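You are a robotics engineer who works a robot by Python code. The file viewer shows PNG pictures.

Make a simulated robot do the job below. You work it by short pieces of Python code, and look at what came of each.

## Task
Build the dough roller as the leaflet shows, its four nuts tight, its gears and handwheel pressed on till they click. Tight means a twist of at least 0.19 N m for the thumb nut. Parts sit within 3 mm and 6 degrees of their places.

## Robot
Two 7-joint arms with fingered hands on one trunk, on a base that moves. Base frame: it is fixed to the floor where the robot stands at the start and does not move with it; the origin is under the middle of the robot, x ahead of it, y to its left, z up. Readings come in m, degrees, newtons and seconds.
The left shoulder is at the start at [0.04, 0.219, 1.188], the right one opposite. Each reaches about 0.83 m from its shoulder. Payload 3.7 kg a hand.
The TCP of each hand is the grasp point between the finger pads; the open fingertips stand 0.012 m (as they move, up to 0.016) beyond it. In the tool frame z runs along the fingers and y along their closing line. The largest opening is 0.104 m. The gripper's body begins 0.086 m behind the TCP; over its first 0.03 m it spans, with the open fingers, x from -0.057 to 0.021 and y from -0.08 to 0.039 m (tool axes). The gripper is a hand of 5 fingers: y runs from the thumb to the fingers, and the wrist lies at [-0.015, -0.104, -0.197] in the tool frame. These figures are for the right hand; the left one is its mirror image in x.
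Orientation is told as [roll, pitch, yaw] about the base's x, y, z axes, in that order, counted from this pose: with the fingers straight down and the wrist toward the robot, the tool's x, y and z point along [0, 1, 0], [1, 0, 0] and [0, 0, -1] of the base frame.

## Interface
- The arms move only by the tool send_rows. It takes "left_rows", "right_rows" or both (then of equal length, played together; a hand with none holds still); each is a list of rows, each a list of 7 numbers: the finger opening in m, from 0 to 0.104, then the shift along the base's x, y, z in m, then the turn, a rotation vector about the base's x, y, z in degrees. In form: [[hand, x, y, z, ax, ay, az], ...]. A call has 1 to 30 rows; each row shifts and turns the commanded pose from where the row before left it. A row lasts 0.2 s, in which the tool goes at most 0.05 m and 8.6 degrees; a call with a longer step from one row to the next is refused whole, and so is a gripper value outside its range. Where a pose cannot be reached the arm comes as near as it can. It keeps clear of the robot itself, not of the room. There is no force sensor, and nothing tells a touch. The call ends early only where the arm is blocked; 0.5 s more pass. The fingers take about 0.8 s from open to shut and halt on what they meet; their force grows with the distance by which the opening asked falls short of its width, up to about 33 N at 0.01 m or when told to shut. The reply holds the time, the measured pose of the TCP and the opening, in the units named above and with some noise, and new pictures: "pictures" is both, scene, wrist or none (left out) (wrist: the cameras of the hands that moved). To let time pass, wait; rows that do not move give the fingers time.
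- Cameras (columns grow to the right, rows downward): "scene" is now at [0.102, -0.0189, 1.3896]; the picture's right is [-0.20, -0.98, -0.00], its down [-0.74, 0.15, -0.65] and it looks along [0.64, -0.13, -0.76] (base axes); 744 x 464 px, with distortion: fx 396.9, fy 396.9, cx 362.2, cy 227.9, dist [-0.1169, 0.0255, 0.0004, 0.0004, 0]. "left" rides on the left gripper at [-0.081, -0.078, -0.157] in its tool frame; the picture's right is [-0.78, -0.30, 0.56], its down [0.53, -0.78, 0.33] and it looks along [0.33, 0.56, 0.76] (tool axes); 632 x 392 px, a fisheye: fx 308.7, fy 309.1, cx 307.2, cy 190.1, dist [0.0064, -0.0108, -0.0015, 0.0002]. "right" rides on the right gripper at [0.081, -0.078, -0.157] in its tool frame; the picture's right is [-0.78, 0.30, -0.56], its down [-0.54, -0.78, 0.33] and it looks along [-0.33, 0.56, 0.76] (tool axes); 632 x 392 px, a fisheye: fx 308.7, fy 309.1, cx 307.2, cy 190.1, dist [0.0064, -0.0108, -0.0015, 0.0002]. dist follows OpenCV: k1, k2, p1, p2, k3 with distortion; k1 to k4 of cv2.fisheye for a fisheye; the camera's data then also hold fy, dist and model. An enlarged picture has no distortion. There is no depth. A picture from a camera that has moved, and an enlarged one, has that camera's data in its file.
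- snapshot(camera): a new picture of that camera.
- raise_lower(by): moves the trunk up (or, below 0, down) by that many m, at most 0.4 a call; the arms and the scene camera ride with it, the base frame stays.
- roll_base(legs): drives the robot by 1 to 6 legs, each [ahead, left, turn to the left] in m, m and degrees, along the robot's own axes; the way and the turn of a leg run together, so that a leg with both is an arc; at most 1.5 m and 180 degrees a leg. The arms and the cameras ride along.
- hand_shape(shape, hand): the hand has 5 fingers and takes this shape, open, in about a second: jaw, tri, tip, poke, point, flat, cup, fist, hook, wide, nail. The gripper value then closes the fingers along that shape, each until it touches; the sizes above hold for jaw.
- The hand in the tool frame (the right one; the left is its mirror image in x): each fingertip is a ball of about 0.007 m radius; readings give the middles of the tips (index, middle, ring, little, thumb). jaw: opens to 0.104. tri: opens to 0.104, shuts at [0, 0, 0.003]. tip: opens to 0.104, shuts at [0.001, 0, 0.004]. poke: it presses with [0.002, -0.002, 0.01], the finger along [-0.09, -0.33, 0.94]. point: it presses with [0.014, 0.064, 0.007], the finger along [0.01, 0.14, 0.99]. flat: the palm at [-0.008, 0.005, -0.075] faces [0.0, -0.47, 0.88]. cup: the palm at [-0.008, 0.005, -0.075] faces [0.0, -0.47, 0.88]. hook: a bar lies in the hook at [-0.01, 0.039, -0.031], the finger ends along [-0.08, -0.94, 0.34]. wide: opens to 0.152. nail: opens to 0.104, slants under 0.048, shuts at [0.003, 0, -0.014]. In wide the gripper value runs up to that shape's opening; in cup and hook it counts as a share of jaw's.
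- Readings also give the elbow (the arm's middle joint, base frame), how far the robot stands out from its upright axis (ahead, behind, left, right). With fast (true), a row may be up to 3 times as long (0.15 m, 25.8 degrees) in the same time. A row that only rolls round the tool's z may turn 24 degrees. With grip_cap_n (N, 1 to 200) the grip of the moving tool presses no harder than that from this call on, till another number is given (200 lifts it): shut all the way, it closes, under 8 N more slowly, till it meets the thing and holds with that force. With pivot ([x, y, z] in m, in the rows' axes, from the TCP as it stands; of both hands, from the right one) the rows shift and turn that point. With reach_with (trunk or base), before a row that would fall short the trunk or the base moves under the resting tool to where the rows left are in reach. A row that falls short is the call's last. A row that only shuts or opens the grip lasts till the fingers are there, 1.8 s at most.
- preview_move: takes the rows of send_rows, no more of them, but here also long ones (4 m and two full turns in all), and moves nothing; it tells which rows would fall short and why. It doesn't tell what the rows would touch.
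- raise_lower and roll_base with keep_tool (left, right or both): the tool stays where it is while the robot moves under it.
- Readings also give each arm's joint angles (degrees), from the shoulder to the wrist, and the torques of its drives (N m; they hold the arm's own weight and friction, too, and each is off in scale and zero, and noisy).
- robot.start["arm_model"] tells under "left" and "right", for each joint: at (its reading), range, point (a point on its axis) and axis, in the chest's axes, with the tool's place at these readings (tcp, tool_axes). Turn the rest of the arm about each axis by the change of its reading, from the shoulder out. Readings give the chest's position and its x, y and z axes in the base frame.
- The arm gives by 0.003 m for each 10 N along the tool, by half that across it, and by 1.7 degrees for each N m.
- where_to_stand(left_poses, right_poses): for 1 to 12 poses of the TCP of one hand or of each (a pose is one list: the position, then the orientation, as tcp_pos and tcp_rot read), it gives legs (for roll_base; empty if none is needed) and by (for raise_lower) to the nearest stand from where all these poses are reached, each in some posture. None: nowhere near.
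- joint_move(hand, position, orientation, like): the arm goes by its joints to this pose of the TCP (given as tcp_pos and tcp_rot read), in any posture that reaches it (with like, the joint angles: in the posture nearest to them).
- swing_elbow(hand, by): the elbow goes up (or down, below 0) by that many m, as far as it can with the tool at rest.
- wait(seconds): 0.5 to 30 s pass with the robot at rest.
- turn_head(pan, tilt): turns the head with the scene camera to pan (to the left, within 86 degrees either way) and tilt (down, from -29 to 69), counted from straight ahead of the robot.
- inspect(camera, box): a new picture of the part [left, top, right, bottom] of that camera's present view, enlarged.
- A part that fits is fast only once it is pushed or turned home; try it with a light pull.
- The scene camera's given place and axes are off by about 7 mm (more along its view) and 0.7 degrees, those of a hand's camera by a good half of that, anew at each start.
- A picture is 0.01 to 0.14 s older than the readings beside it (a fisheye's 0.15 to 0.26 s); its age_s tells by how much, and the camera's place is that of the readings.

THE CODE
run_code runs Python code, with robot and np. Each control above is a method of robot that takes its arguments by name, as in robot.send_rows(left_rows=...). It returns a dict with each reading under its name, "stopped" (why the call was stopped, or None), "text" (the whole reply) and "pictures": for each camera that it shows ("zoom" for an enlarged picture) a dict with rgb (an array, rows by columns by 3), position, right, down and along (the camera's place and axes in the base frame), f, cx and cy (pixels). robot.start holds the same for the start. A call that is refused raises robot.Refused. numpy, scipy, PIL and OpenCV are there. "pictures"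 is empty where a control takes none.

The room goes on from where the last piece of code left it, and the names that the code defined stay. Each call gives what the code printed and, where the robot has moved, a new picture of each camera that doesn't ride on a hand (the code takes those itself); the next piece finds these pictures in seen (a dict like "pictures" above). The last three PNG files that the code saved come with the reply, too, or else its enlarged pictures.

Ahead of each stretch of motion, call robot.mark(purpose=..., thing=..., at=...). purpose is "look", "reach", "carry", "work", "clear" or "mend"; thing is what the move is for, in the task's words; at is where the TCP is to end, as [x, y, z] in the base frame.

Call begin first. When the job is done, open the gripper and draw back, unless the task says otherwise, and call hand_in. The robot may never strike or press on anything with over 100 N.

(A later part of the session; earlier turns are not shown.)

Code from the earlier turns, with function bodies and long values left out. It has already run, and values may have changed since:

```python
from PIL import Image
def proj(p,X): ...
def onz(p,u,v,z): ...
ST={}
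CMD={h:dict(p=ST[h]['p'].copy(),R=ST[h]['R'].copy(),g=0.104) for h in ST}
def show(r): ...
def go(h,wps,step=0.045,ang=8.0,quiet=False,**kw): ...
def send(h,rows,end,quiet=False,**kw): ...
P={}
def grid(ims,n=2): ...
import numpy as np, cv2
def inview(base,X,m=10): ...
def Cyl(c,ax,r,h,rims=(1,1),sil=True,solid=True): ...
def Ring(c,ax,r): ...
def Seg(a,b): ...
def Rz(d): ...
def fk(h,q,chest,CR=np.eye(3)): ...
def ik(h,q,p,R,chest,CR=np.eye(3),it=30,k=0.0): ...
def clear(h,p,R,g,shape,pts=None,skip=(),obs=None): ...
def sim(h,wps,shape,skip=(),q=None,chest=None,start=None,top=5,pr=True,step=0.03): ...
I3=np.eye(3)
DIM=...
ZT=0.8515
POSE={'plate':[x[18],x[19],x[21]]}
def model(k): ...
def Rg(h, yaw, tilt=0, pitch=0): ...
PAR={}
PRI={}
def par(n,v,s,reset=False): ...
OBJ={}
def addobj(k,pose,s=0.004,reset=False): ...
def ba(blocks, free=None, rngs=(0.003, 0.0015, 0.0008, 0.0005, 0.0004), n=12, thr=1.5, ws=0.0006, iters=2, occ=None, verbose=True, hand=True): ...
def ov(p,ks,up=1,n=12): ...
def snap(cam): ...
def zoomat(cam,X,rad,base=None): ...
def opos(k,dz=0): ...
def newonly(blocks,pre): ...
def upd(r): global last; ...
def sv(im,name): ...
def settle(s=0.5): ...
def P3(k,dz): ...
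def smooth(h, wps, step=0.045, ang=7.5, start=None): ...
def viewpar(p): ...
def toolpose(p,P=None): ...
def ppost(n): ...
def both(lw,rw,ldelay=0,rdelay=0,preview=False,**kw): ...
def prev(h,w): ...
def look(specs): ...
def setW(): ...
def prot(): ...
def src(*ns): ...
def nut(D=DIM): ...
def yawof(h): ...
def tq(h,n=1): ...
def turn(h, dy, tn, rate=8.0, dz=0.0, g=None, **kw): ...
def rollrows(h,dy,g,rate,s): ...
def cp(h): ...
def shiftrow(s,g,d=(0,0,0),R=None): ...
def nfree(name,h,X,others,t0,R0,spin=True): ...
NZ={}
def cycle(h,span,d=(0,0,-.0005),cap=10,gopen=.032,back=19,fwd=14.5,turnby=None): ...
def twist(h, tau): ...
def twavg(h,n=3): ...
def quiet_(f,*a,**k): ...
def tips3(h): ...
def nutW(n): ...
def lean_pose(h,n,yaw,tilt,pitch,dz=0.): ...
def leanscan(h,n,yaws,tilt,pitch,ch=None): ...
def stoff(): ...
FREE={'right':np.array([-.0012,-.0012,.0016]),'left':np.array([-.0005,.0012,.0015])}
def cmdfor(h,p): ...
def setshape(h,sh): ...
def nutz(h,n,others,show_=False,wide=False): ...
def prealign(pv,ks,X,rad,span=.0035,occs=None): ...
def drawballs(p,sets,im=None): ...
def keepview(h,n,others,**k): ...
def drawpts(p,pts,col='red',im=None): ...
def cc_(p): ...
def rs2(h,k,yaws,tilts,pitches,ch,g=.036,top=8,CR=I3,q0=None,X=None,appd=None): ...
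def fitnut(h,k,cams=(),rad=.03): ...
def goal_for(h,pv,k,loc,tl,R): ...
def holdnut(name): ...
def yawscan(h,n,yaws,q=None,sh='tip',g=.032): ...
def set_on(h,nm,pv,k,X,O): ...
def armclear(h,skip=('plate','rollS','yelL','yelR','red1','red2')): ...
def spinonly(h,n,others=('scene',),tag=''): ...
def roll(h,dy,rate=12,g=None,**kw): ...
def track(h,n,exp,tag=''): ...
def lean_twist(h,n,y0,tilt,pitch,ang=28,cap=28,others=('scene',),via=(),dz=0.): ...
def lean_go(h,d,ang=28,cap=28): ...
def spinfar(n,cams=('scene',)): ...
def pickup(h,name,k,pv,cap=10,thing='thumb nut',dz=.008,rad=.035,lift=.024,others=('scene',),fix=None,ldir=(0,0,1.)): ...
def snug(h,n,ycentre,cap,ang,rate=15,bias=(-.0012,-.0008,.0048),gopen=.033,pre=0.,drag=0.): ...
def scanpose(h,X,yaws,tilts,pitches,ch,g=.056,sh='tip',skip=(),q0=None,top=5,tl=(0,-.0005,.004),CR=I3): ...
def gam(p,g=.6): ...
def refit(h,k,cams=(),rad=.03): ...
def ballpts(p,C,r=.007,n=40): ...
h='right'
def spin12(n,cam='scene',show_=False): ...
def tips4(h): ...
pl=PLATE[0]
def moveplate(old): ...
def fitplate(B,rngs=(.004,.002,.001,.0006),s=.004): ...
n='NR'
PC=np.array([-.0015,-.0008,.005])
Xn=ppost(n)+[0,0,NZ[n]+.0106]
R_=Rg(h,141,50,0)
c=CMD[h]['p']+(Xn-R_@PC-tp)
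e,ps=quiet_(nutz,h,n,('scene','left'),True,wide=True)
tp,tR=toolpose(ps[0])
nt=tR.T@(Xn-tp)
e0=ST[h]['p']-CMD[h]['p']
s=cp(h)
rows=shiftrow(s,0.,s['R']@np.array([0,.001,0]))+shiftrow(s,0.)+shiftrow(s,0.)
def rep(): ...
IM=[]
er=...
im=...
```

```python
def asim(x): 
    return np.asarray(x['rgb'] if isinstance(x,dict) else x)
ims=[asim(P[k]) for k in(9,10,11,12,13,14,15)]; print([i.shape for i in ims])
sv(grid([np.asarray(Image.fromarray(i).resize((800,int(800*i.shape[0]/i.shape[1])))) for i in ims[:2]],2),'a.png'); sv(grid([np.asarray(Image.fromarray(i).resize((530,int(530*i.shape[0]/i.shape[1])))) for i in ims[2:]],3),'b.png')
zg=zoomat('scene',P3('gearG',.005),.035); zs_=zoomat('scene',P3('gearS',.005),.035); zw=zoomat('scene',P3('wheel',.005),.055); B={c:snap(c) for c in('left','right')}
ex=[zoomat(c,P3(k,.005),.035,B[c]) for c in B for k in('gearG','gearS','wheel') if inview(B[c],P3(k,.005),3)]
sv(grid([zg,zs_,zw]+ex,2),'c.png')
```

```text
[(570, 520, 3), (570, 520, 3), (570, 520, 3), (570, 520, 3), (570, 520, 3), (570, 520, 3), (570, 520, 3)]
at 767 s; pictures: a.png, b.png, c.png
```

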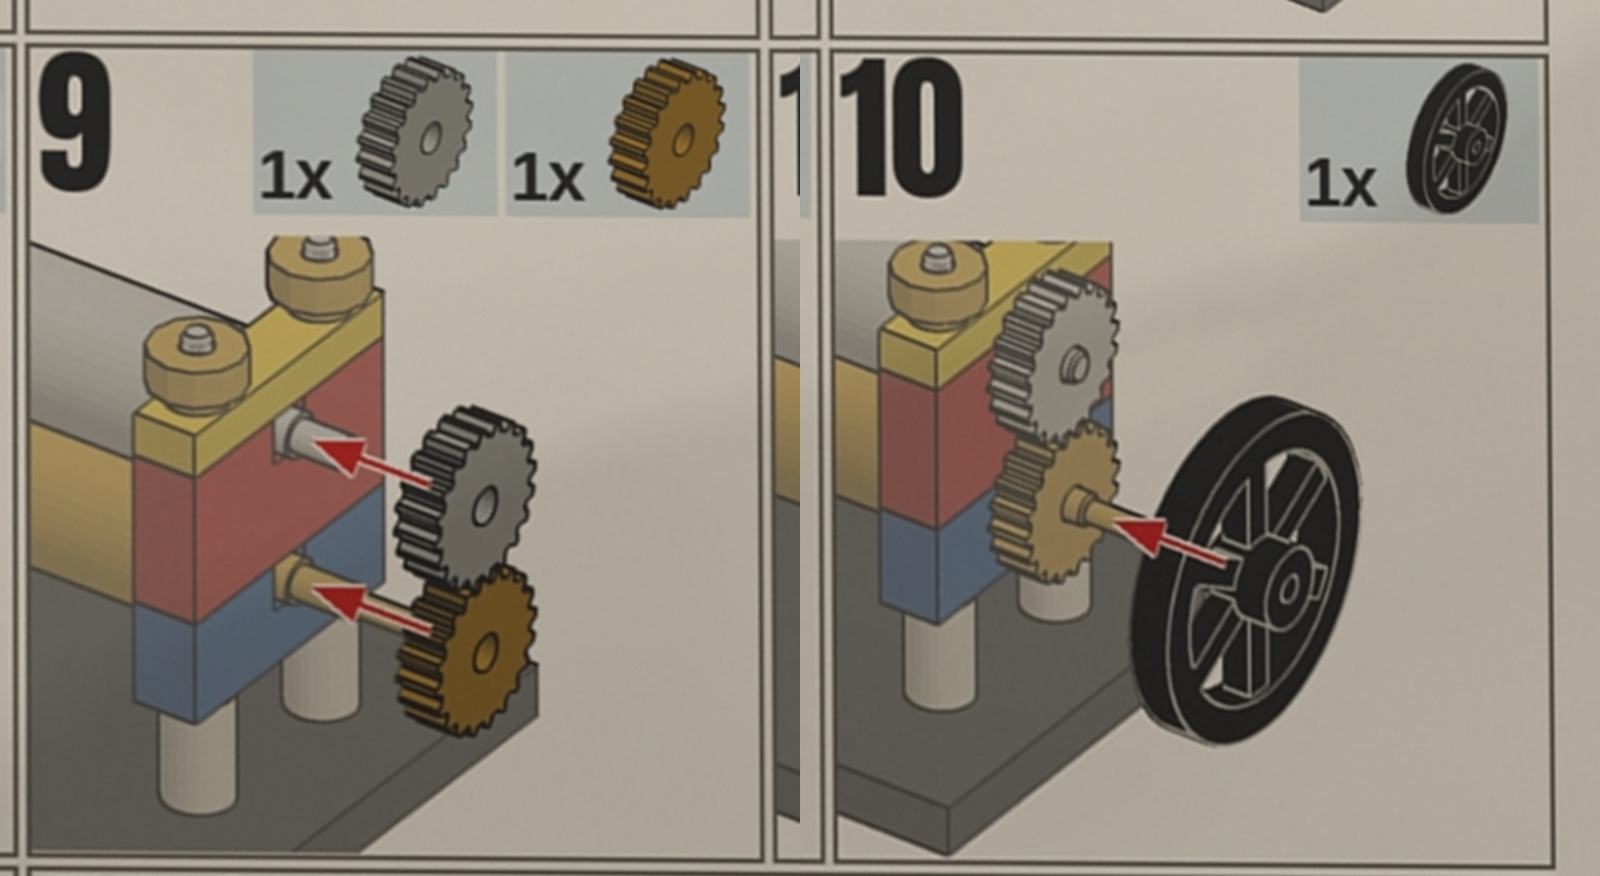

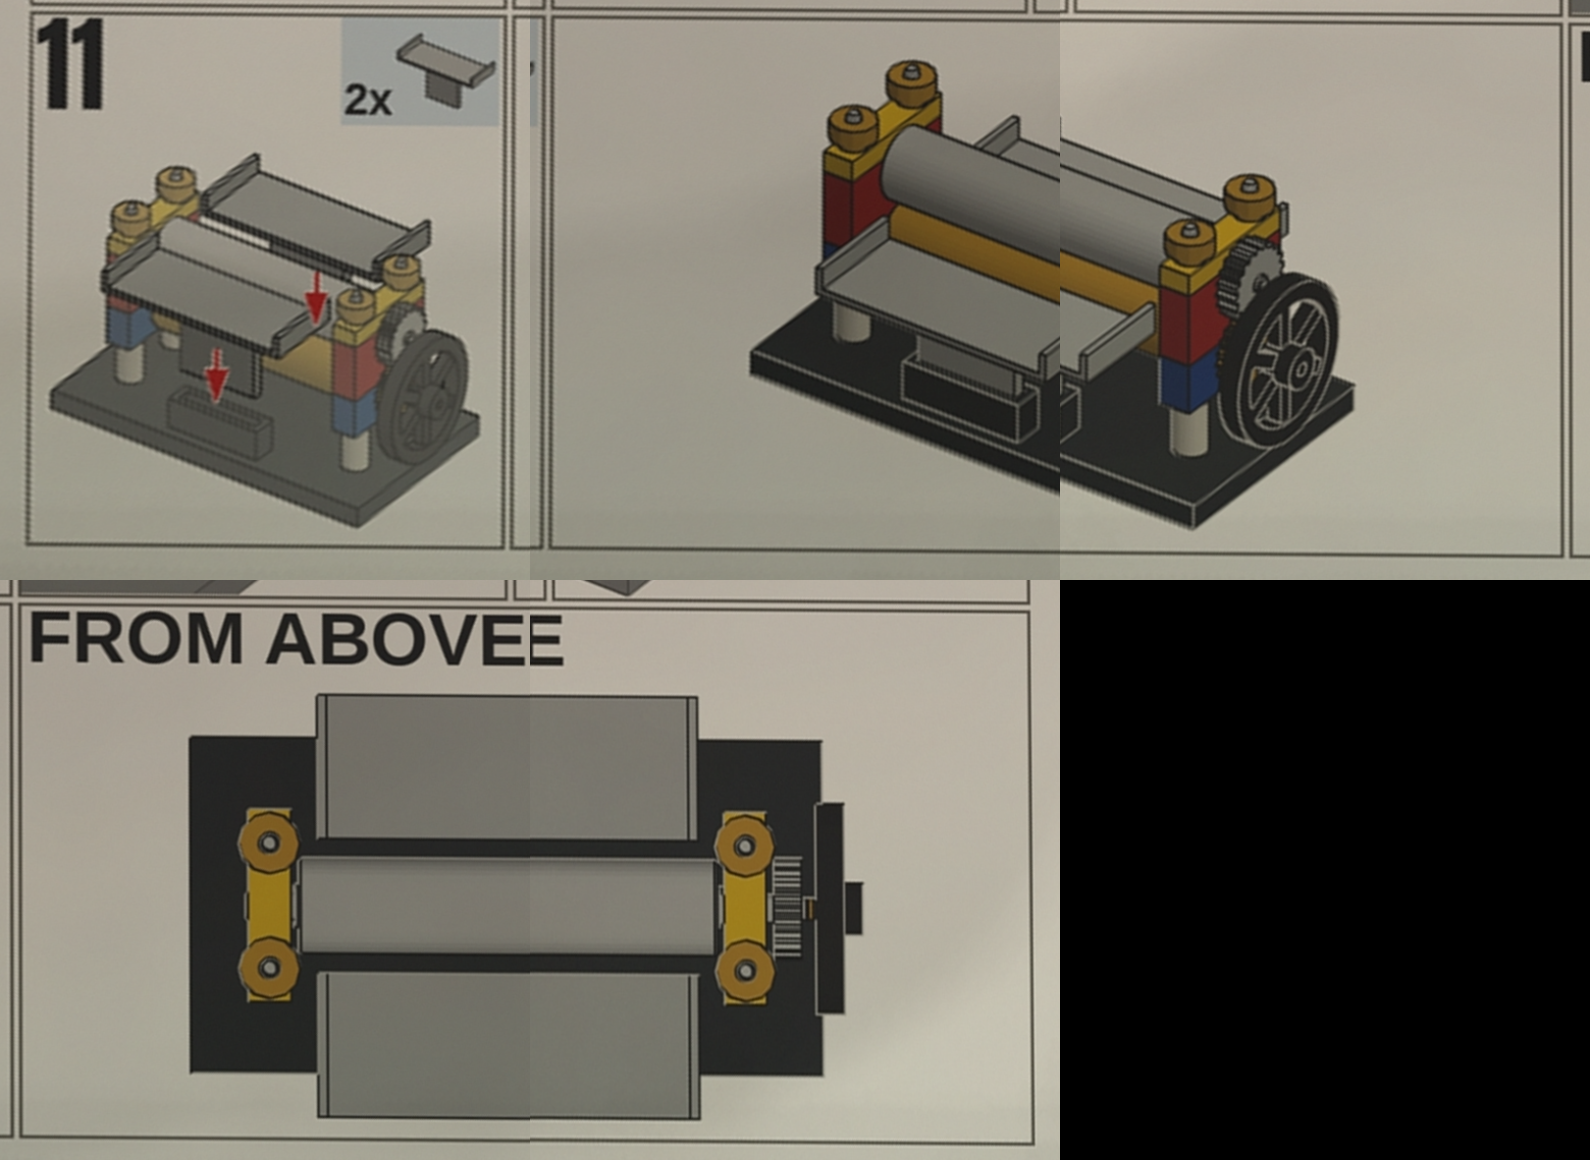

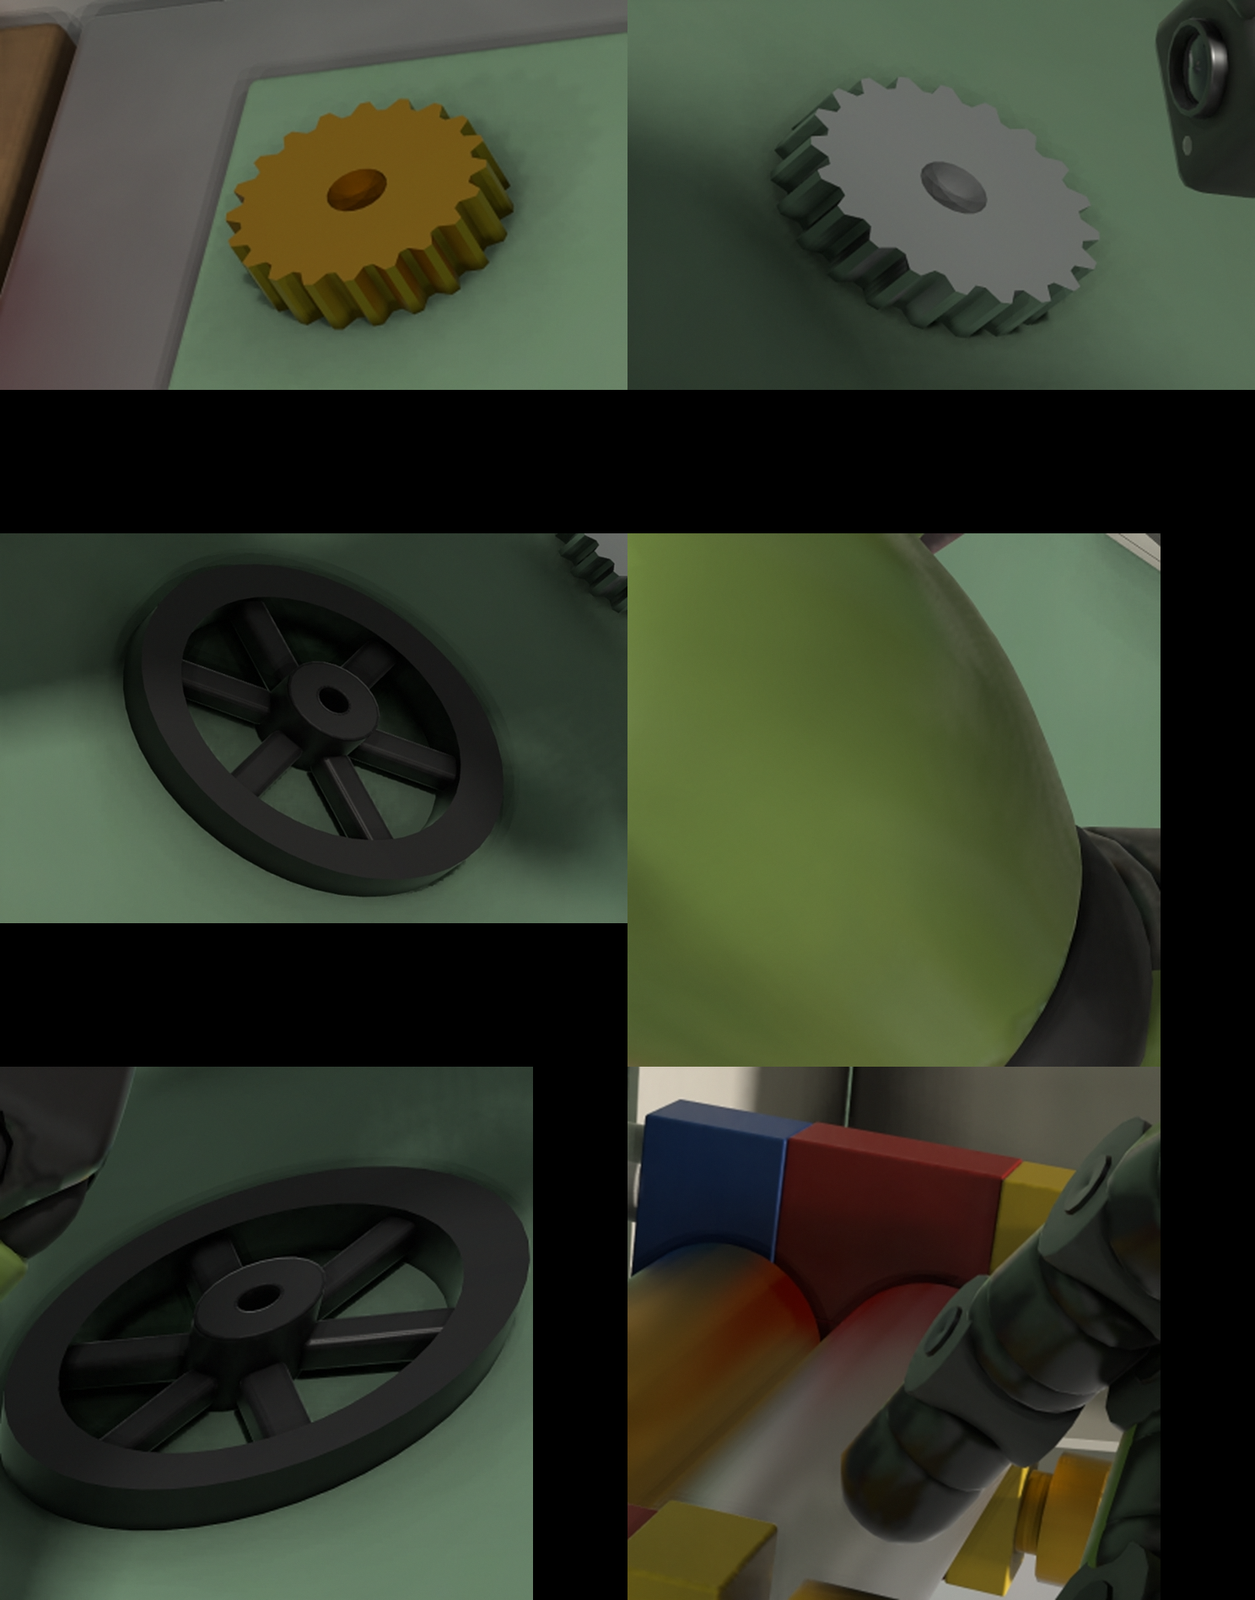

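```python
print(nut()); 
names=[k for k,v in globals().items() if callable(v) and getattr(v,'__module__',None)==go.__module__ and not k.startswith('_')]; print(names)
def rect(p,X,R=I3,rad=.03,n=600):
    c=cc_(p); u=np.linspace(-rad,rad,n); U,V=np.meshgrid(u,-u); Pw=X+U[...,None]*R[:,0]+V[...,None]*R[:,1]; uv=np.array(proj(c,Pw.reshape(-1,3))).reshape(n,n,2)
    return cv2.remap(p['rgb'],uv[...,0].astype('f4'),uv[...,1].astype('f4'),cv2.INTER_CUBIC)
import cv2
XG=onz(cc_(zg),357*744/627,190*744/627,ZT+.01); XS=onz(cc_(zs_),(954-627)*744/627,187*744/627,ZT+.01); print(XG,XS)
sv(grid([rect(zg,XG),rect(zs_,XS)],2),'a.png')
```

```text
[{'k': 'cyl', 'c': array([0.    , 0.    , 0.0103]), 'ax': 2, 'r': 0.0121341711500692, 'h': 0.005110832544376447, 'rims': (0, 0), 'sil': False, 'solid': True}, {'k': 'ring', 'c': array([0.    , 0.    , 0.0156]), 'ax': 2, 'r': 0.004408158452522849, 'solid': False}, {'k': 'seg', 'a': array([0.0128, 0.    , 0.0156]), 'b': array([0.0111, 0.0064, 0.0156]), 'solid': False}, {'k': 'seg', 'a': array([0.0128, 0.    , 0.005 ]), 'b': array([0.0111, 0.0064, 0.005 ]), 'solid': False}, {'k': 'seg', 'a': array([0.0128, 0.    , 0.005 ]), 'b': array([0.0128, 0.    , 0.0156]), 'solid': False}, {'k': 'seg', 'a': array([0.0111, 0.0064, 0.0156]), 'b': array([0.0064, 0.0111, 0.0156]), 'solid': False}, {'k': 'seg', 'a': array([0.0111, 0.0064, 0.005 ]), 'b': array([0.0064, 0.0111, 0.005 ]), 'solid': False}, {'k': 'seg', 'a': array([0.0111, 0.0064, 0.005 ]), 'b': array([0.0111, 0.0064, 0.0156]), 'solid': False}, {'k': 'seg', 'a': array([0.0064, 0.0111, 0.0156]), 'b': array([0.    , 0.0128, 0.0156]), 'solid': False}, {'k': 'seg', 'a': array([0.0064, 0.0111, 0.005 ]), 'b': array([0.    , 0.0128, 0.005 ]), 'solid': False}, {'k': 'seg', 'a': array([0.0064, 0.0111, 0.005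 ]), 'b': array([0.0064, 0.0111, 0.0156]), 'solid': False}, {'k': 'seg', 'a': array([0.    , 0.0128, 0.0156]), 'b': array([-0.0064,  0.0111,  0.0156]), 'solid': False}, {'k': 'seg', 'a': array([0.    , 0.0128, 0.005 ]), 'b': array([-0.0064,  0.0111,  0.005 ]), 'solid': False}, {'k': 'seg', 'a': array([0.    , 0.0128, 0.005 ]), 'b': array([0.    , 0.0128, 0.0156]), 'solid': False}, {'k': 'seg', 'a': array([-0.0064,  0.0111,  0.0156]), 'b': array([-0.0111,  0.0064,  0.0156]), 'solid': False}, {'k': 'seg', 'a': array([-0.0064,  0.0111,  0.005 ]), 'b': array([-0.0111,  0.0064,  0.005 ]), 'solid': False}, {'k': 'seg', 'a': array([-0.0064,  0.0111,  0.005 ]), 'b': array([-0.0064,  0.0111,  0.0156]), 'solid': False}, {'k': 'seg', 'a': array([-0.0111,  0.0064,  0.0156]), 'b': array([-0.0128,  0.    ,  0.0156]), 'solid': False}, {'k': 'seg', 'a': array([-0.0111,  0.0064,  0.005 ]), 'b': array([-0.0128,  0.    ,  0.005 ]), 'solid': False}, {'k': 'seg', 'a': array([-0.0111,  0.0064,  0.005 ]), 'b': array([-0.0111,  0.0064,  0.0156]), 'solid': False}, {'k': 'seg', 'a': array([-0.0128,  0.    ,  0.0156]), 'b': array([-0.0111, -0.0064,  0.0156]), 'solid': False}, {'k': 'seg', 'a': array([-0.0128,  0.    ,  0.005 ]), 'b': array([-0.0111, -0.0064,  0.005 ]), 'solid': False}, {'k': 'seg', 'a': array([-0.0128,  0.    ,  0.005 ]), 'b': array([-0.0128,  0.    ,  0.0156]), 'solid': False}, {'k': 'seg', 'a': array([-0.0111, -0.0064,  0.0156]), 'b': array([-0.0064, -0.0111,  0.0156]), 'solid': False}, {'k': 'seg', 'a': array([-0.0111, -0.0064,  0.005 ]), 'b': array([-0.0064, -0.0111,  0.005 ]), 'solid': False}, {'k': 'seg', 'a': array([-0.0111, -0.0064,  0.005 ]), 'b': array([-0.0111, -0.0064,  0.0156]), 'solid': False}, {'k': 'seg', 'a': array([-0.0064, -0.0111,  0.0156]), 'b': array([-0.    ,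 -0.0128,  0.0156]), 'solid': False}, {'k': 'seg', 'a': array([-0.0064, -0.0111,  0.005 ]), 'b': array([-0.    , -0.0128,  0.005 ]), 'solid': False}, {'k': 'seg', 'a': array([-0.0064, -0.0111,  0.005 ]), 'b': array([-0.0064, -0.0111,  0.0156]), 'solid': False}, {'k': 'seg', 'a': array([-0.    , -0.0128,  0.0156]), 'b': array([ 0.0064, -0.0111,  0.0156]), 'solid': False}, {'k': 'seg', 'a': array([-0.    , -0.0128,  0.005 ]), 'b': array([ 0.0064, -0.0111,  0.005 ]), 'solid': False}, {'k': 'seg', 'a': array([-0.    , -0.0128,  0.005 ]), 'b': array([-0.    , -0.0128,  0.0156]), 'solid': False}, {'k': 'seg', 'a': array([ 0.0064, -0.0111,  0.0156]), 'b': array([ 0.0111, -0.0064,  0.0156]), 'solid': False}, {'k': 'seg', 'a': array([ 0.0064, -0.0111,  0.005 ]), 'b': array([ 0.0111, -0.0064,  0.005 ]), 'solid': False}, {'k': 'seg', 'a': array([ 0.0064, -0.0111,  0.005 ]), 'b': array([ 0.0064, -0.0111,  0.0156]), 'solid': False}, {'k': 'seg', 'a': array([ 0.0111, -0.0064,  0.0156]), 'b': array([ 0.0128, -0.    ,  0.0156]), 'solid': False}, {'k': 'seg', 'a': array([ 0.0111, -0.0064,  0.005 ]), 'b': array([ 0.0128, -0.    ,  0.005 ]), 'solid': False}, {'k': 'seg', 'a': array([ 0.0111, -0.0064,  0.005 ]), 'b': array([ 0.0111, -0.0064,  0.0156]), 'solid': False}]
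['save', 'ray', 'proj', 'onz', 'tri', 'zoom', 'Rrpy', 'rpyR', 'Rax', 'vcam', 'upd', 'mkrows', 'show', 'go', 'send', 'rectify', 'zoom_pts', 'panel', 'grid', 'sv', 'axes', 'ortho', 'snap', 'tag', 'cor', 'zoomat', 'inview', 'Box', 'Cyl', 'Ring', 'Seg', 'samples', 'hidden', 'wsamp', 'prep', 'measure', 'fit', 'numjac', 'overlay', 'Rz', 'vline', 'fk', 'ik', 'chest_now', 'seg', 'hand_spheres', 'sdist', 'body', 'clear', 'sim', 'drawsph', 'plate', 'spacer', 'block', 'nut', 'gear', 'wheel', 'roller', 'tray', 'ob', 'camx', 'build', 'Sz', 'two', 'model', 'setW', 'Rg', 'stat', 'post', 'par', 'campar', 'viewpar', 'pcam', 'modelD', 'addobj', 'handocc', 'sphhid', 'ba', 'ov', 'sync', 'report', 'edgefind', 'addms', 'mount', 'toolpose', 'opos', 'sethold', 'rel', 'heldobj', 'grabbed', 'tiltof', 'newonly', 'gfix', 'settle', 'loosen', 'P3', 'smooth', 'flow', 'drive', 'standpar', 'vcorr', 'rehold', 'ppost', 'axoff', 'nudge', 'both', 'prev', 'look', 'showps', 'armocc', 'aim', 'grab_rel', 'circum', 'lookpost', 'uprot', 'align', 'dh', 'TT', 'near', 'gsearch', 'toread', 'thread', 'opt', 'grasp', 'shut', 'pmid', 'prot', 'poseoff', 'dRto', 'slide', 'newplate', 'placed', 'checkplate', 'safe', 'inhand', 'freeobj', 'status', 'rolllook', 'sethspheres', 'rolloff', 'fitplaced', 'holeerr', 'home_in', 'push_to', 'seatcheck', 'src', 'yawrange', 'place_pose', 'rsearch', 'tipsin', 'pickup', 'nut_pose', 'nstatus', 'nut_round', 'spinfit', 'studsf', 'setstuds', 'nlook', 'yawof', 'tq', 'turn', 'rollrows', 'cp', 'shiftrow', 'nfree', 'nutz', 'cycle', 'twist', 'twavg', 'quiet_', 'tips3', 'nutW', 'lean_pose', 'leanscan', 'stoff', 'cmdfor', 'setshape', 'prealign', 'drawballs', 'keepview', 'drawpts', 'cc_', 'rs2', 'fitnut', 'goal_for', 'holdnut', 'yawscan', 'set_on', 'armclear', 'spinonly', 'roll', 'track', 'snug', 'lean_twist',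 'lean_go', 'spinfar', 'scanpose', 'gam', 'refit', 'ballpts', 'spin12', 'tips4', 'moveplate', 'fitplate', 'rep', 'asim']
[0.8368 0.3016 0.8662] [ 0.5075 -0.5287  0.8662]
at 767 s; pictures: a.png
```

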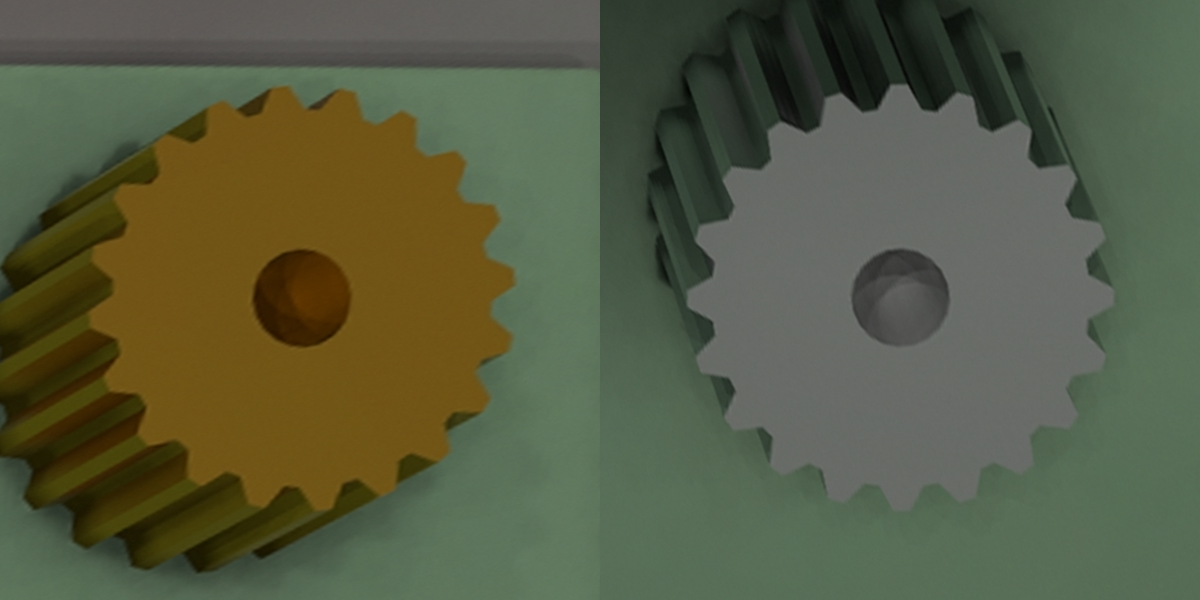

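```python
DIM.update(gR=.0213,gq=.0188,gh=.00485,gr=.0213)
def gear(D=DIM):
    t=D['gt']; Rt,Rr=D['gR'],D['gq']; P_=[Cyl([0,0,t/2],2,Rr-.0004,t/2-.0002,rims=(0,0),sil=False),Ring([0,0,t],2,D['gh'])]; pt=lambda r,a,z:[r*np.cos(np.radians(a)),r*np.sin(np.radians(a)),z]
    for i in range(20):
        a=18*i; P_+=[Seg(pt(Rr,a-6.3,t),pt(Rt,a-2.3,t)),Seg(pt(Rt,a-2.3,t),pt(Rt,a+2.3,t)),Seg(pt(Rt,a+2.3,t),pt(Rr,a+6.3,t))]
    return P_
for m,s in(('gR',.0002),('gq',.0003),('gh',.0002),('gt',.0003)): par('d.'+m,DIM[m],s,True)
print(len(model('gearS'))); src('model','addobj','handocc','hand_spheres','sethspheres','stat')
POSE['gearS']=[.5075,-.5287,0]; POSE['gearG']=[.8368,.3016,0]; setW()
def axle(which,y): return opos(pl)*[1,1,0]+prot()@np.array([0,y,0])+[0,0,POSE['roll'+which][3]]
print(axle('G',-.11),axle('S',-.11),POSE['rollG'],POSE['rollS'])
```

```text
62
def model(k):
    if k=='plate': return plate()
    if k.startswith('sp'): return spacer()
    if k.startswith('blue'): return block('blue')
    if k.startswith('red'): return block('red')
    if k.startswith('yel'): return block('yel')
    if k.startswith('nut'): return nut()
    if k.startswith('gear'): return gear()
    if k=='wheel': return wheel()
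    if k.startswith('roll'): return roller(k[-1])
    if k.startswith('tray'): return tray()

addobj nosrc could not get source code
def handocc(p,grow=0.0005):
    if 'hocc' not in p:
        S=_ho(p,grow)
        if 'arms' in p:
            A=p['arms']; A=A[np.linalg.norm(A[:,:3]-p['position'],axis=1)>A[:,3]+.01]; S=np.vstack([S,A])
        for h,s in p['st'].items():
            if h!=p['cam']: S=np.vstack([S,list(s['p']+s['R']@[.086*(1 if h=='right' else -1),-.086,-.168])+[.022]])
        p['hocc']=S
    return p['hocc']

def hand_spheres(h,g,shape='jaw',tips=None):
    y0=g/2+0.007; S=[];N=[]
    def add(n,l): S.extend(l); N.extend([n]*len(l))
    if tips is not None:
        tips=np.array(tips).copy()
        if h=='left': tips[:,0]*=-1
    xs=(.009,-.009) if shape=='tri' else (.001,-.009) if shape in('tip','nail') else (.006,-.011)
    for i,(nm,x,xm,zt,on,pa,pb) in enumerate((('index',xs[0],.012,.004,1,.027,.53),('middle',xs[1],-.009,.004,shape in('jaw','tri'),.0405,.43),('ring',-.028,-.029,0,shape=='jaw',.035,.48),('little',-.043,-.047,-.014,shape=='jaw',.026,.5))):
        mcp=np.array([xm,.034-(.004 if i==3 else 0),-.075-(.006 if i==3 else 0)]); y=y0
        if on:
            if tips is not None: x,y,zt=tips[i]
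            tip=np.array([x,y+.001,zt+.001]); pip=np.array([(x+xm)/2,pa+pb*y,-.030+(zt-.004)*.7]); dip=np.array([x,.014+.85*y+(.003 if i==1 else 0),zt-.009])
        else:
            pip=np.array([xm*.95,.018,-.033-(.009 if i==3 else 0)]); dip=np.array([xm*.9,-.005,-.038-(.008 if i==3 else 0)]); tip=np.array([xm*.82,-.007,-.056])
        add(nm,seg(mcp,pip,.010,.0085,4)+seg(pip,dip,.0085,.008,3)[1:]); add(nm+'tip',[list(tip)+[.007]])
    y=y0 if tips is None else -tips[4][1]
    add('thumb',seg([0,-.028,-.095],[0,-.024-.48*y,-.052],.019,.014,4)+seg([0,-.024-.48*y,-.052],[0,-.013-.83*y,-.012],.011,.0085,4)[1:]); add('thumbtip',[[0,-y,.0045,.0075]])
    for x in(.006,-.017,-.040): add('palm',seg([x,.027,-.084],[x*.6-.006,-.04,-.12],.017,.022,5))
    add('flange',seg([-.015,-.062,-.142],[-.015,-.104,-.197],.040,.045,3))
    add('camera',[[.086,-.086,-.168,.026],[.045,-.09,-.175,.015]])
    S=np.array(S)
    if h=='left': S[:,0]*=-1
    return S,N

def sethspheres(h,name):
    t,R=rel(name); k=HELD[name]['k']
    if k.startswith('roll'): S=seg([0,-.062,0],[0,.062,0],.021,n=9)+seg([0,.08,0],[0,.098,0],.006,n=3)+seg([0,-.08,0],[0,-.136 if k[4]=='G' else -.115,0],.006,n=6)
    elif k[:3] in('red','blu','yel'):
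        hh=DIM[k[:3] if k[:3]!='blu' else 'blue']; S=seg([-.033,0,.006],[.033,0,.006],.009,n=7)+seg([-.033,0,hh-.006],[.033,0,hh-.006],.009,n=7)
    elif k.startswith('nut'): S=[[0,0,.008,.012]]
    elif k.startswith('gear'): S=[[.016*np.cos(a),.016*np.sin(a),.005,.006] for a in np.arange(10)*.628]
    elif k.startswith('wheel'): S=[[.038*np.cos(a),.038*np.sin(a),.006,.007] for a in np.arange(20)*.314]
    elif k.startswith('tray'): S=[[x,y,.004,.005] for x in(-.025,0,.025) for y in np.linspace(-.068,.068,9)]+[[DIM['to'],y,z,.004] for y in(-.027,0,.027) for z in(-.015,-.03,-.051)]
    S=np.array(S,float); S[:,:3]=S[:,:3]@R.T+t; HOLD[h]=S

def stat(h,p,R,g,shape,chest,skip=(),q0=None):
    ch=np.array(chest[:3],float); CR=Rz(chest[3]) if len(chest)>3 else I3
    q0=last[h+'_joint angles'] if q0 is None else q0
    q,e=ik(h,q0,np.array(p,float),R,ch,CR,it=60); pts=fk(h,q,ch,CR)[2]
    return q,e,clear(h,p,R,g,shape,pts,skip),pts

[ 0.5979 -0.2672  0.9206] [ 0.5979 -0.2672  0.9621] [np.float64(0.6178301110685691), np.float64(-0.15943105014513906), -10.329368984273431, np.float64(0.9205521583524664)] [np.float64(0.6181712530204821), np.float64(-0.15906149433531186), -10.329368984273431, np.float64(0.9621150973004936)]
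at 767 s; pictures: none, as the robot has not moved
```

```python
ya=PAR[pl+'.a']; RG={hh:np.array(robot.start['arm_model'][hh]['range']) for hh in('left','right')}
def one(hh,X,R,g,ch,skip,q0,tl=PC):
    p=np.array(X)-R@tl; q,e=ik(hh,np.array(q0,float),p,R,np.array(ch,float),I3,it=60); m=np.minimum(q-RG[hh][:,0],RG[hh][:,1]-q); m[3]=min(m[3],q[3]-15)
    c=[k for k in clear(hh,p,R,g,'tip',fk(hh,q,np.array(ch,float),I3)[2],tuple(skip)) if not(k[1]=='table' and 'tip' in k[2])]
    return f'e{e*1000:.0f} m{m.min():.0f} q{np.round(q).astype(int).tolist()} {c[:2]}'
qr=[70,80,-80,105,120,-50,0]; ql=[111,2,-111,107,65,-71,106]
for x in(.206,.14,.08,.03):
    ch_=[x,.019,1.187]; print('== stand',x)
    print(' mountG',one('right',axle('G',-.11),Rg('right',ya,-50),.052,ch_,('rollG',),qr)); print(' mountS',one('right',axle('S',-.11),Rg('right',ya,-50),.052,ch_,('rollS',),qr))
    print(' pickS ',one('right',P3('gearS',.008),Rg('right',-20,40),.052,ch_,('gearS',),qr)); print(' wheel ',one('right',P3('wheel',.008),Rg('right',-20,40),.1,ch_,('wheel',),qr))
    print(' gearG ',one('left',P3('gearG',.008),Rg('left',0,0),.052,ch_,('gearG',),[80,20,-85,50,110,-60,0]))
    print(' tray1 ',one('right',[.809,-.232,.925],Rg('right',0,0),.07,ch_,('tray1',),qr))
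    for X_ in([.385,-.10],[.42,-.14],[.46,-.14]):
        best=scanpose('left',X_+[ZT+.008],range(-60,41,20),(0,),(0,),ch_,top=0,q0=ql); print('  down',X_,best[0][2:] if best else None)
```

```text
== stand 0.206
 mountG e0 m20 q[69, 95, -102, 120, 144, -6, -10] [(0, 'blue2', 'indextip'), (2, 'red2', 'indextip')]
 mountS e0 m20 q[59, 99, -86, 124, 122, -10, 16] [(0, 'red2', 'indextip'), (1, 'yelR', 'indextip')]
 pickS  e0 m19 q[60, 94, -97, 125, 14, -77, 65] [(38, 'wheel', 'thumb'), (52, 'rightwall', 'upper')]
 wheel  e0 m4 q[56, 78, -99, 140, 13, -106, 78] [(64, 'rightwall', 'upper'), (67, 'rollG', 'palm')]
 gearG  e0 m41 q[86, 44, -106, 75, 63, -42, 48] [(23, 'backwall', 'index'), (26, 'pink', 'little')]
 tray1  e0 m56 q[82, 48, -89, 88, 57, -58, 50] [(44, 'backwall', 'index'), (85, 'tray2', 'little')]
  down [0.385, -0.1] (-40, 0, 0, (-6, 'board', 'forearm'), [97.0, -22.0, -120.0, 129.0, 39.0, -80.0, 126.0])
  down [0.42, -0.14] (-40, 0, 0, (2, 'board', 'forearm'), [97.0, -21.0, -118.0, 120.0, 42.0, -73.0, 117.0])
  down [0.46, -0.14] (-20, 0, 0, (6, 'board', 'forearm'), [97.0, -22.0, -117.0, 112.0, 51.0, -80.0, 127.0])
== stand 0.14
 mountG e0 m35 q[59, 85, -87, 109, 125, -10, 13] [(0, 'blue2', 'indextip'), (2, 'red2', 'indextip')]
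 mountS e0 m31 q[64, 88, -84, 113, 112, -15, 28] [(0, 'red2', 'indextip'), (1, 'yelR', 'indextip')]
 pickS  e0 m30 q[63, 84, -93, 114, 20, -78, 60] [(38, 'wheel', 'thumb'), (56, 'rightwall', 'upper')]
 wheel  e0 m12 q[62, 71, -97, 130, 19, -103, 72] [(67, 'rollG', 'palm'), (76, 'rightwall', 'upper')]
 gearG  e0 m34 q[83, 31, -103, 49, 79, -39, 28] [(23, 'backwall', 'index'), (26, 'pink', 'little')]
 tray1  e0 m52 q[83, 37, -89, 67, 64, -53, 38] [(44, 'backwall', 'index'), (85, 'tray2', 'little')]
  down [0.385, -0.1] (-20, 0, 0, (-1, 'board', 'forearm'), [98.0, -19.0, -119.0, 121.0, 48.0, -82.0, 132.0])
  down [0.42, -0.14] (-20, 0, 0, (8, 'board', 'forearm'), [98.0, -20.0, -118.0, 110.0, 51.0, -76.0, 124.0])
  down [0.46, -0.14] (-20, 0, 0, (2, 'board', 'forearm'), [98.0, -16.0, -119.0, 106.0, 51.0, -71.0, 118.0])
== stand 0.08
 mountG e0 m41 q[63, 76, -85, 97, 123, -15, 15] [(0, 'blue2', 'indextip'), (2, 'red2', 'indextip')]
 mountS e0 m43 q[68, 78, -85, 101, 114, -19, 27] [(0, 'red2', 'indextip'), (1, 'yelR', 'indextip')]
 pickS  e0 m38 q[66, 75, -92, 103, 23, -77, 55] [(38, 'wheel', 'thumb'), (68, 'rightwall', 'upper')]
 wheel  e0 m16 q[67, 65, -96, 118, 23, -99, 68] [(67, 'rollG', 'palm'), (78, 'plate', 'camera')]
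 gearG  e26 m-13 q[78, 8, -92, 2, 100, -41, -9] [(23, 'backwall', 'index'), (26, 'pink', 'little')]
 tray1  e0 m22 q[83, 22, -88, 37, 75, -49, 20] [(44, 'backwall', 'index'), (85, 'tray2', 'little')]
  down [0.385, -0.1] (0, 0, 0, (2, 'board', 'forearm'), [97.0, -17.0, -118.0, 110.0, 57.0, -85.0, 136.0])
  down [0.42, -0.14] (-20, 0, 0, (2, 'board', 'forearm'), [98.0, -15.0, -119.0, 104.0, 51.0, -68.0, 115.0])
  down [0.46, -0.14] (-20, 0, 0, (-3, 'board', 'forearm'), [98.0, -13.0, -119.0, 98.0, 52.0, -64.0, 109.0])
== stand 0.03
 mountG e0 m39 q[64, 67, -83, 86, 125, -20, 13] [(0, 'blue2', 'indextip'), (2, 'red2', 'indextip')]
 mountS e0 m46 q[70, 70, -83, 89, 118, -23, 23] [(0, 'red2', 'indextip'), (1, 'yelR', 'indextip')]
 pickS  e0 m40 q[69, 68, -93, 92, 26, -75, 51] [(38, 'wheel', 'thumb'), (76, 'plate', 'camera')]
 wheel  e0 m19 q[70, 59, -96, 108, 25, -96, 64] [(67, 'rollG', 'palm'), (78, 'plate', 'camera')]
 gearG  e79 m5 q[77, 16, -100, 20, 97, -36, 6] [(23, 'backwall', 'index'), (26, 'pink', 'little')]
 tray1  e35 m2 q[83, 12, -91, 17, 87, -46, 7] [(44, 'backwall', 'index'), (72, 'plate', 'forearm')]
  down [0.385, -0.1] (0, 0, 0, (7, 'board', 'forearm'), [97.0, -14.0, -119.0, 104.0, 57.0, -79.0, 128.0])
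  down [0.42, -0.14] (0, 0, 0, (6, 'board', 'forearm'), [96.0, -18.0, -118.0, 91.0, 59.0, -76.0, 120.0])
  down [0.46, -0.14] (0, 0, 0, (1, 'board', 'forearm'), [95.0, -16.0, -118.0, 84.0, 60.0, -72.0, 113.0])
at 767 s; pictures: none, as the robot has not moved
```

```python
def outline(D=DIM,n=3):
    pts=[];nr=[]; pt=lambda r,a:np.array([r*np.cos(np.radians(a)),r*np.sin(np.radians(a))]); Rt,Rr=D['gR'],D['gq']
    for i in range(20):
        a=18*i; V=[pt(Rr,a-6.3),pt(Rt,a-2.3),pt(Rt,a+2.3),pt(Rr,a+6.3),pt(Rr,a+11.7)]
        for A,B_ in zip(V[:-1],V[1:]):
            d=(B_-A)/np.linalg.norm(B_-A)
            for u in (np.arange(n)+.5)/n: pts.append(A+u*(B_-A)); nr.append([d[1],-d[0]])
    for a in np.arange(0,360,6.): pts.append(pt(D['gh'],a)); nr.append(pt(1,a))
    return np.array(pts),np.array(nr)
def gsnap(p,t,R,span=.005,spins=np.arange(0,18,1.)):
    # best in-plane shift and spin of the top-face outline, from the prior pose t,R
    rad=.032; n=320; im=rect(p,t+R[:,2]*DIM['gt'],R,rad,n).astype('f4'); im=np.log(im+12); px=2*rad/(n-1); pts,nr=outline()
    gx=cv2.Sobel(cv2.GaussianBlur(im,(0,0),1.),cv2.CV_32F,1,0); gy=-cv2.Sobel(cv2.GaussianBlur(im,(0,0),1.),cv2.CV_32F,0,1); m=int(span/px); best=None; sh=np.arange(-m,m+1)
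    for a in spins:
        Q=Rz(a)[:2,:2]; q=pts@Q.T; nn=nr@Q.T; ci=np.round((q[:,0]+rad)/px).astype(int); ri=np.round((rad-q[:,1])/px).astype(int); S=np.zeros((2*m+1,2*m+1))
        for c_,r_,v in zip(ci,ri,nn):
            g=gx[r_-m:r_+m+1,c_-m:c_+m+1]*v[0]+gy[r_-m:r_+m+1,c_-m:c_+m+1]*v[1]; S+=np.minimum(np.linalg.norm(g,axis=2),.8)
        i,j=np.unravel_index(S.argmax(),S.shape)
        if best is None or S[i,j]>best[0]: best=(S[i,j],np.array([sh[j]*px,-sh[i]*px,0]),a)
    return best[0]/len(pts),best[1],(best[2]+9)%18-9
def fitgear(hh,k,cams=(),span=.006,s=.003,show_=True):
    B,ps,nb=look([(c,opos(k,.008),.034,[k]) for c in(hh,)+tuple(cams)]); _,t,R=OBJ[k][0](PAR)
    for i,p in enumerate(ps):
        _,t,R=OBJ[k][0](PAR); sc,d,a=gsnap(p,t,R,span); dw=R@d
        if i==0: PAR[k+'.x']+=dw[0]; PAR[k+'.y']+=dw[1]; PAR[k+'.a']+=a; PRI[k+'.x']=(PAR[k+'.x'],s); PRI[k+'.y']=(PAR[k+'.y'],s); PRI[k+'.a']=(PAR[k+'.a'],3)
        else:
            for m,v in zip(viewpar(p)[:3],dw): PAR[m]=PAR.get(m,0)-v
        print(p['cam'],'snap',round(sc,2),(dw*1000).round(1),a)
    ba(nb,free=lambda m:m.startswith(k+'.') or (m.startswith('v(') and newonly(nb,[])(m)),rngs=(.0008,.0005,.0004),n=2)
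    POSE[k]=[PAR[k+q] for q in('.x','.y','.a')]; setW(); print(np.round(POSE[k],4))
    if hh!='scene': tp,tR=toolpose(B[hh]); print('in tool',(tR.T@(opos(k,.0085)-tp)*1000).round(1))
    if show_: sv(grid([ov(gam(p),[k],n=2) for p in ps],2),'a.png')
    return B[hh],ps
for k in('gearS','gearG'): addobj(k,POSE[k],.004,True)
_,p1=fitgear('scene','gearS'); _,p2=fitgear('scene','gearG'); sv(grid([ov(gam(p1[0]),['gearS'],n=2),ov(gam(p2[0]),['gearG'],n=2)],2),'a.png'); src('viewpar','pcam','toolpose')
```

```text
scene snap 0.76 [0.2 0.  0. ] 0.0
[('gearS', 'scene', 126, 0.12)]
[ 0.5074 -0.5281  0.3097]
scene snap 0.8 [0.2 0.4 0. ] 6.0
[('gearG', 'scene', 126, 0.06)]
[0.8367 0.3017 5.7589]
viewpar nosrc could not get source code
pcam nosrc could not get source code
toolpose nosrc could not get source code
at 767 s; pictures: a.png
```

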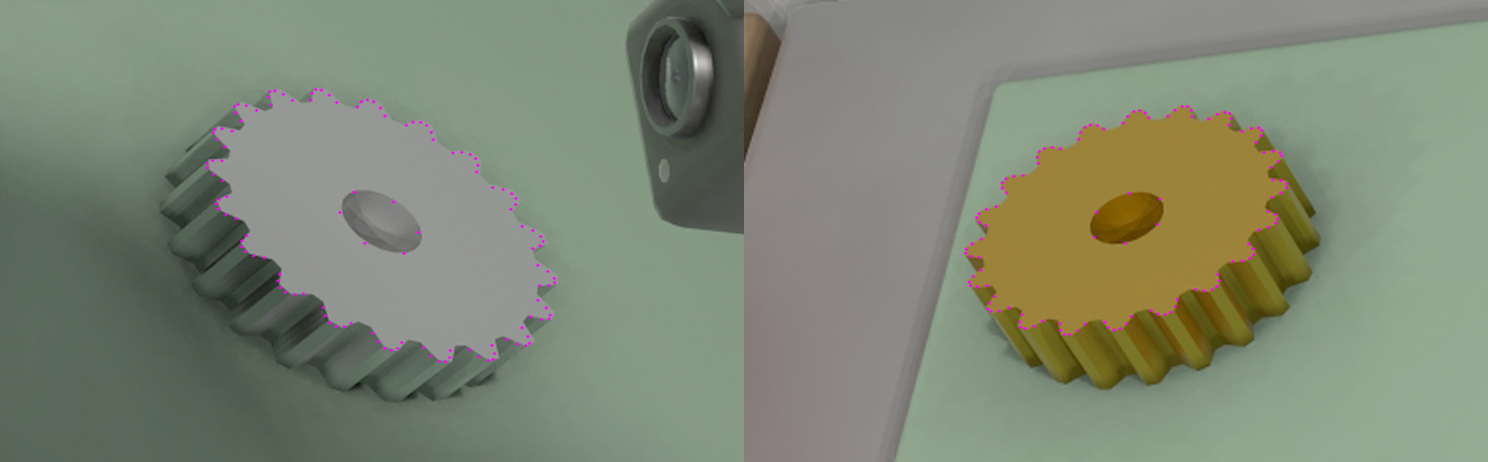

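```python
PCl=PC*[-1,1,1]; PCs={'right':PC,'left':np.array([.0005,-.0008,.005])}
RS=Rg('right',-27,20); pS=P3('gearS',.0085)-RS@PC; RGl=Rg('left',-3,0); pG=P3('gearG',.0085)-RGl@PCs['left']
c0=CMD['right']['p']; R0_=CMD['right']['R']
rw=smooth('right',[(c0-R0_[:,2]*.015+[0,0,.012],None,None),(c0+[-.02,-.05,.05],Rg('right',100,40),.045),(np.array([.53,-.42,1.02]),Rg('right',30,25),.055),(pS+[0,0,.055],RS,.056)])
q,end,o,e=sim('right',rw+[(pS,RS,.056)],'tip',skip=('gearS',),top=6); print(len(rw),prev('right',rw+[(pS,RS,.056)]))
lw=smooth('left',[(np.array([.68,.25,1.17]),Rg('left',-25),.055),(np.array([.81,.295,1.03]),Rg('left',-8),.056),(pG+[-.003,0,.055],RGl,.056)])
q,end,o,e=sim('left',lw+[(pG,RGl,.056)],'tip',skip=('gearG',),top=6); print(len(lw),prev('left',lw+[(pG,RGl,.056)]))
```

```text
right n 44 ikerr 0.021 q [-50. 147. -39. 121. 164.  40.  -8.] elbow [ 0.46 -0.38  1.34] [(1, 'table', 'indextip', 43), (11, 'nut@NR', 'indextip', 0), (17, 'plate', 'thumbtip', 0), (21, 'yelR', 'indextip', 0), (29, 'nut@FR', 'thumbtip', 0), (31, 'red2', 'indextip', 0)]
21 right hand would fall short: row 19, 20, 21 (row 19: joint 2, 5 at its end (1 is at the shoulder); short by 0.018 m and 8.0 degrees; another posture of the arm reaches the last pose; with reach_with the robot looks for a place from which the rows are in reach)
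left n 24 ikerr 0.000 q [  85.   44. -105.   75.   65.  -40.   43.] elbow [0.49 0.45 1.16] [(2, 'table', 'indextip', 23), (23, 'backwall', 'index', 23), (29, 'pink', 'little', 23), (62, 'gusset', 'camera', 23), (68, 'board', 'camera', 23), (270, 'nut@FL', 'camera', 23)]
11 every row is in reach
at 767 s; pictures: scene
```

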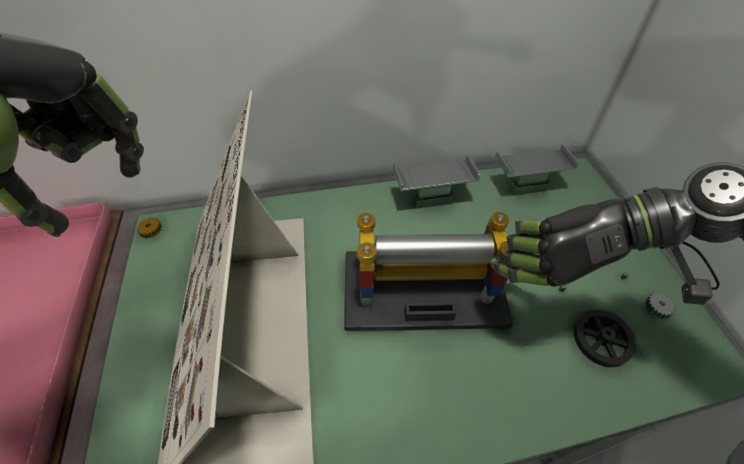

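```python
for v2,v3 in(((np.array([.57,-.33,1.05]),Rg('right',100,15),.045),(np.array([.56,-.44,1.0]),Rg('right',35,0),.055)),):
    rw=smooth('right',[(c0-R0_[:,2]*.015+[0,0,.012],Rg('right',117,46),None),v2,v3,(pS+[0,0,.055],RS,.056)])
    q,end,o,e=sim('right',rw+[(pS,RS,.056)],'tip',skip=('gearS',),top=8); print(len(rw),prev('right',rw+[(pS,RS,.056)]))
print(both(lw,rw,preview=True))
```

```text
right n 48 ikerr 0.000 q [ 47. 102. -82. 122.  28. -56.  74.] elbow [ 0.21 -0.51  1.23] [(1, 'table', 'indextip', 47), (10, 'nut@NR', 'indextip', 0), (17, 'plate', 'indextip', 0), (19, 'yelR', 'indextip', 0), (27, 'nut@FR', 'thumbtip', 0), (30, 'red2', 'indextip', 0), (33, 'rollS', 'thumbtip', 0), (50, 'wheel', 'thumb', 47)]
23 every row is in reach
every row is in reach
at 767 s; pictures: scene
```

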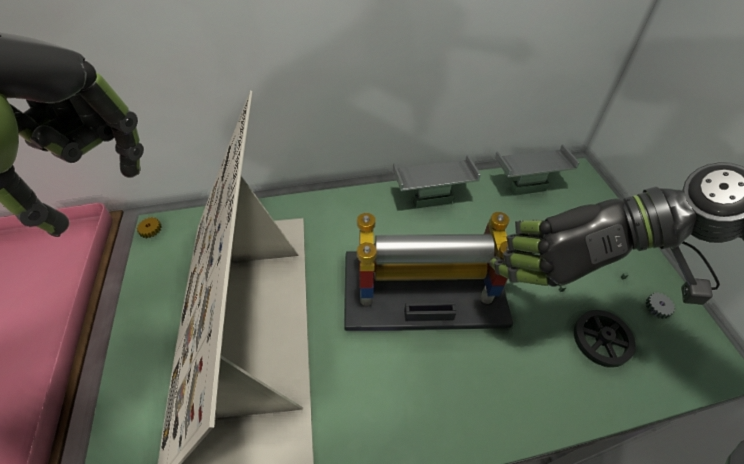

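```python
rw=smooth('right',[(c0-R0_[:,2]*.015+[0,0,.012],Rg('right',117,46),None),v2,(np.array([.55,-.46,.98]),Rg('right',30,0),.055),(pS+[0,0,.03]-FREE['right'],RS,.056)])
lw=smooth('left',[(np.array([.68,.25,1.17]),Rg('left',-25),.055),(np.array([.81,.295,1.03]),Rg('left',-8),.056),(pG+[-.001,0,.03]-FREE['left'],RGl,.056)])
q,end,o,e=sim('right',rw,'tip',skip=(),top=3); t=both(lw,rw,preview=True); print(t)
if t.startswith('every'):
    robot.mark(purpose='reach',thing='gears',at=pS.round(4).tolist())
    r=both(lw,rw,ldelay=4); r=settle(); show(r); print(last['right_joint angles'],last['left_joint angles'])
    pvS,ps1=fitgear('right','gearS',('scene',),show_=False); pvG,ps2=fitgear('left','gearG',('scene',),show_=False); sv(grid([ov(gam(p),p['ks'],n=2) for p in ps1+ps2],2),'a.png')
```

```text
right n 46 ikerr 0.000 q [ 47. 105. -78. 124.  33. -58.  69.] elbow [ 0.2  -0.51  1.24] [(10, 'nut@NR', 'indextip', 0), (17, 'plate', 'indextip', 0), (19, 'yelR', 'indextip', 0)]
every row is in reach
left [0.8357 0.3008 0.8976] [ 0.2  0.  -3. ] gap 0.0544 err [-1.3  0.9 -0.6]
right [ 0.5103 -0.5271  0.8979] [-20.3   0.1 -27. ] gap 0.0542 err [-0.4 -2.6  0.6]
[47.7, 105.5, -78.4, 124.8, 32.5, -58.0, 69.6] [86.6, 45.9, -102.8, 77.4, 66.2, -43.9, 41.9]
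right snap 0.52 [-1.6 -2.6  0. ] 0.0
scene snap 0.74 [1.6 2.2 0. ] 0.0
[('gearS', 'right', 91, 0.19), ('gearS', 'scene', 18, 0.14)]
[ 0.5045 -0.5305  0.445 ]
in tool [ 6.6 -1.7 33.5]
left snap 0.61 [-0.7 -1.5  0. ] 0.0
scene snap 0.73 [1.6 2.  0. ] 0.0
[('gearG', 'left', 126, 0.14), ('gearG', 'scene', 23, 0.22)]
[0.8346 0.2989 5.6331]
in tool [-4.1  0.4 32.1]
at 773 s; pictures: scene, a.png
```

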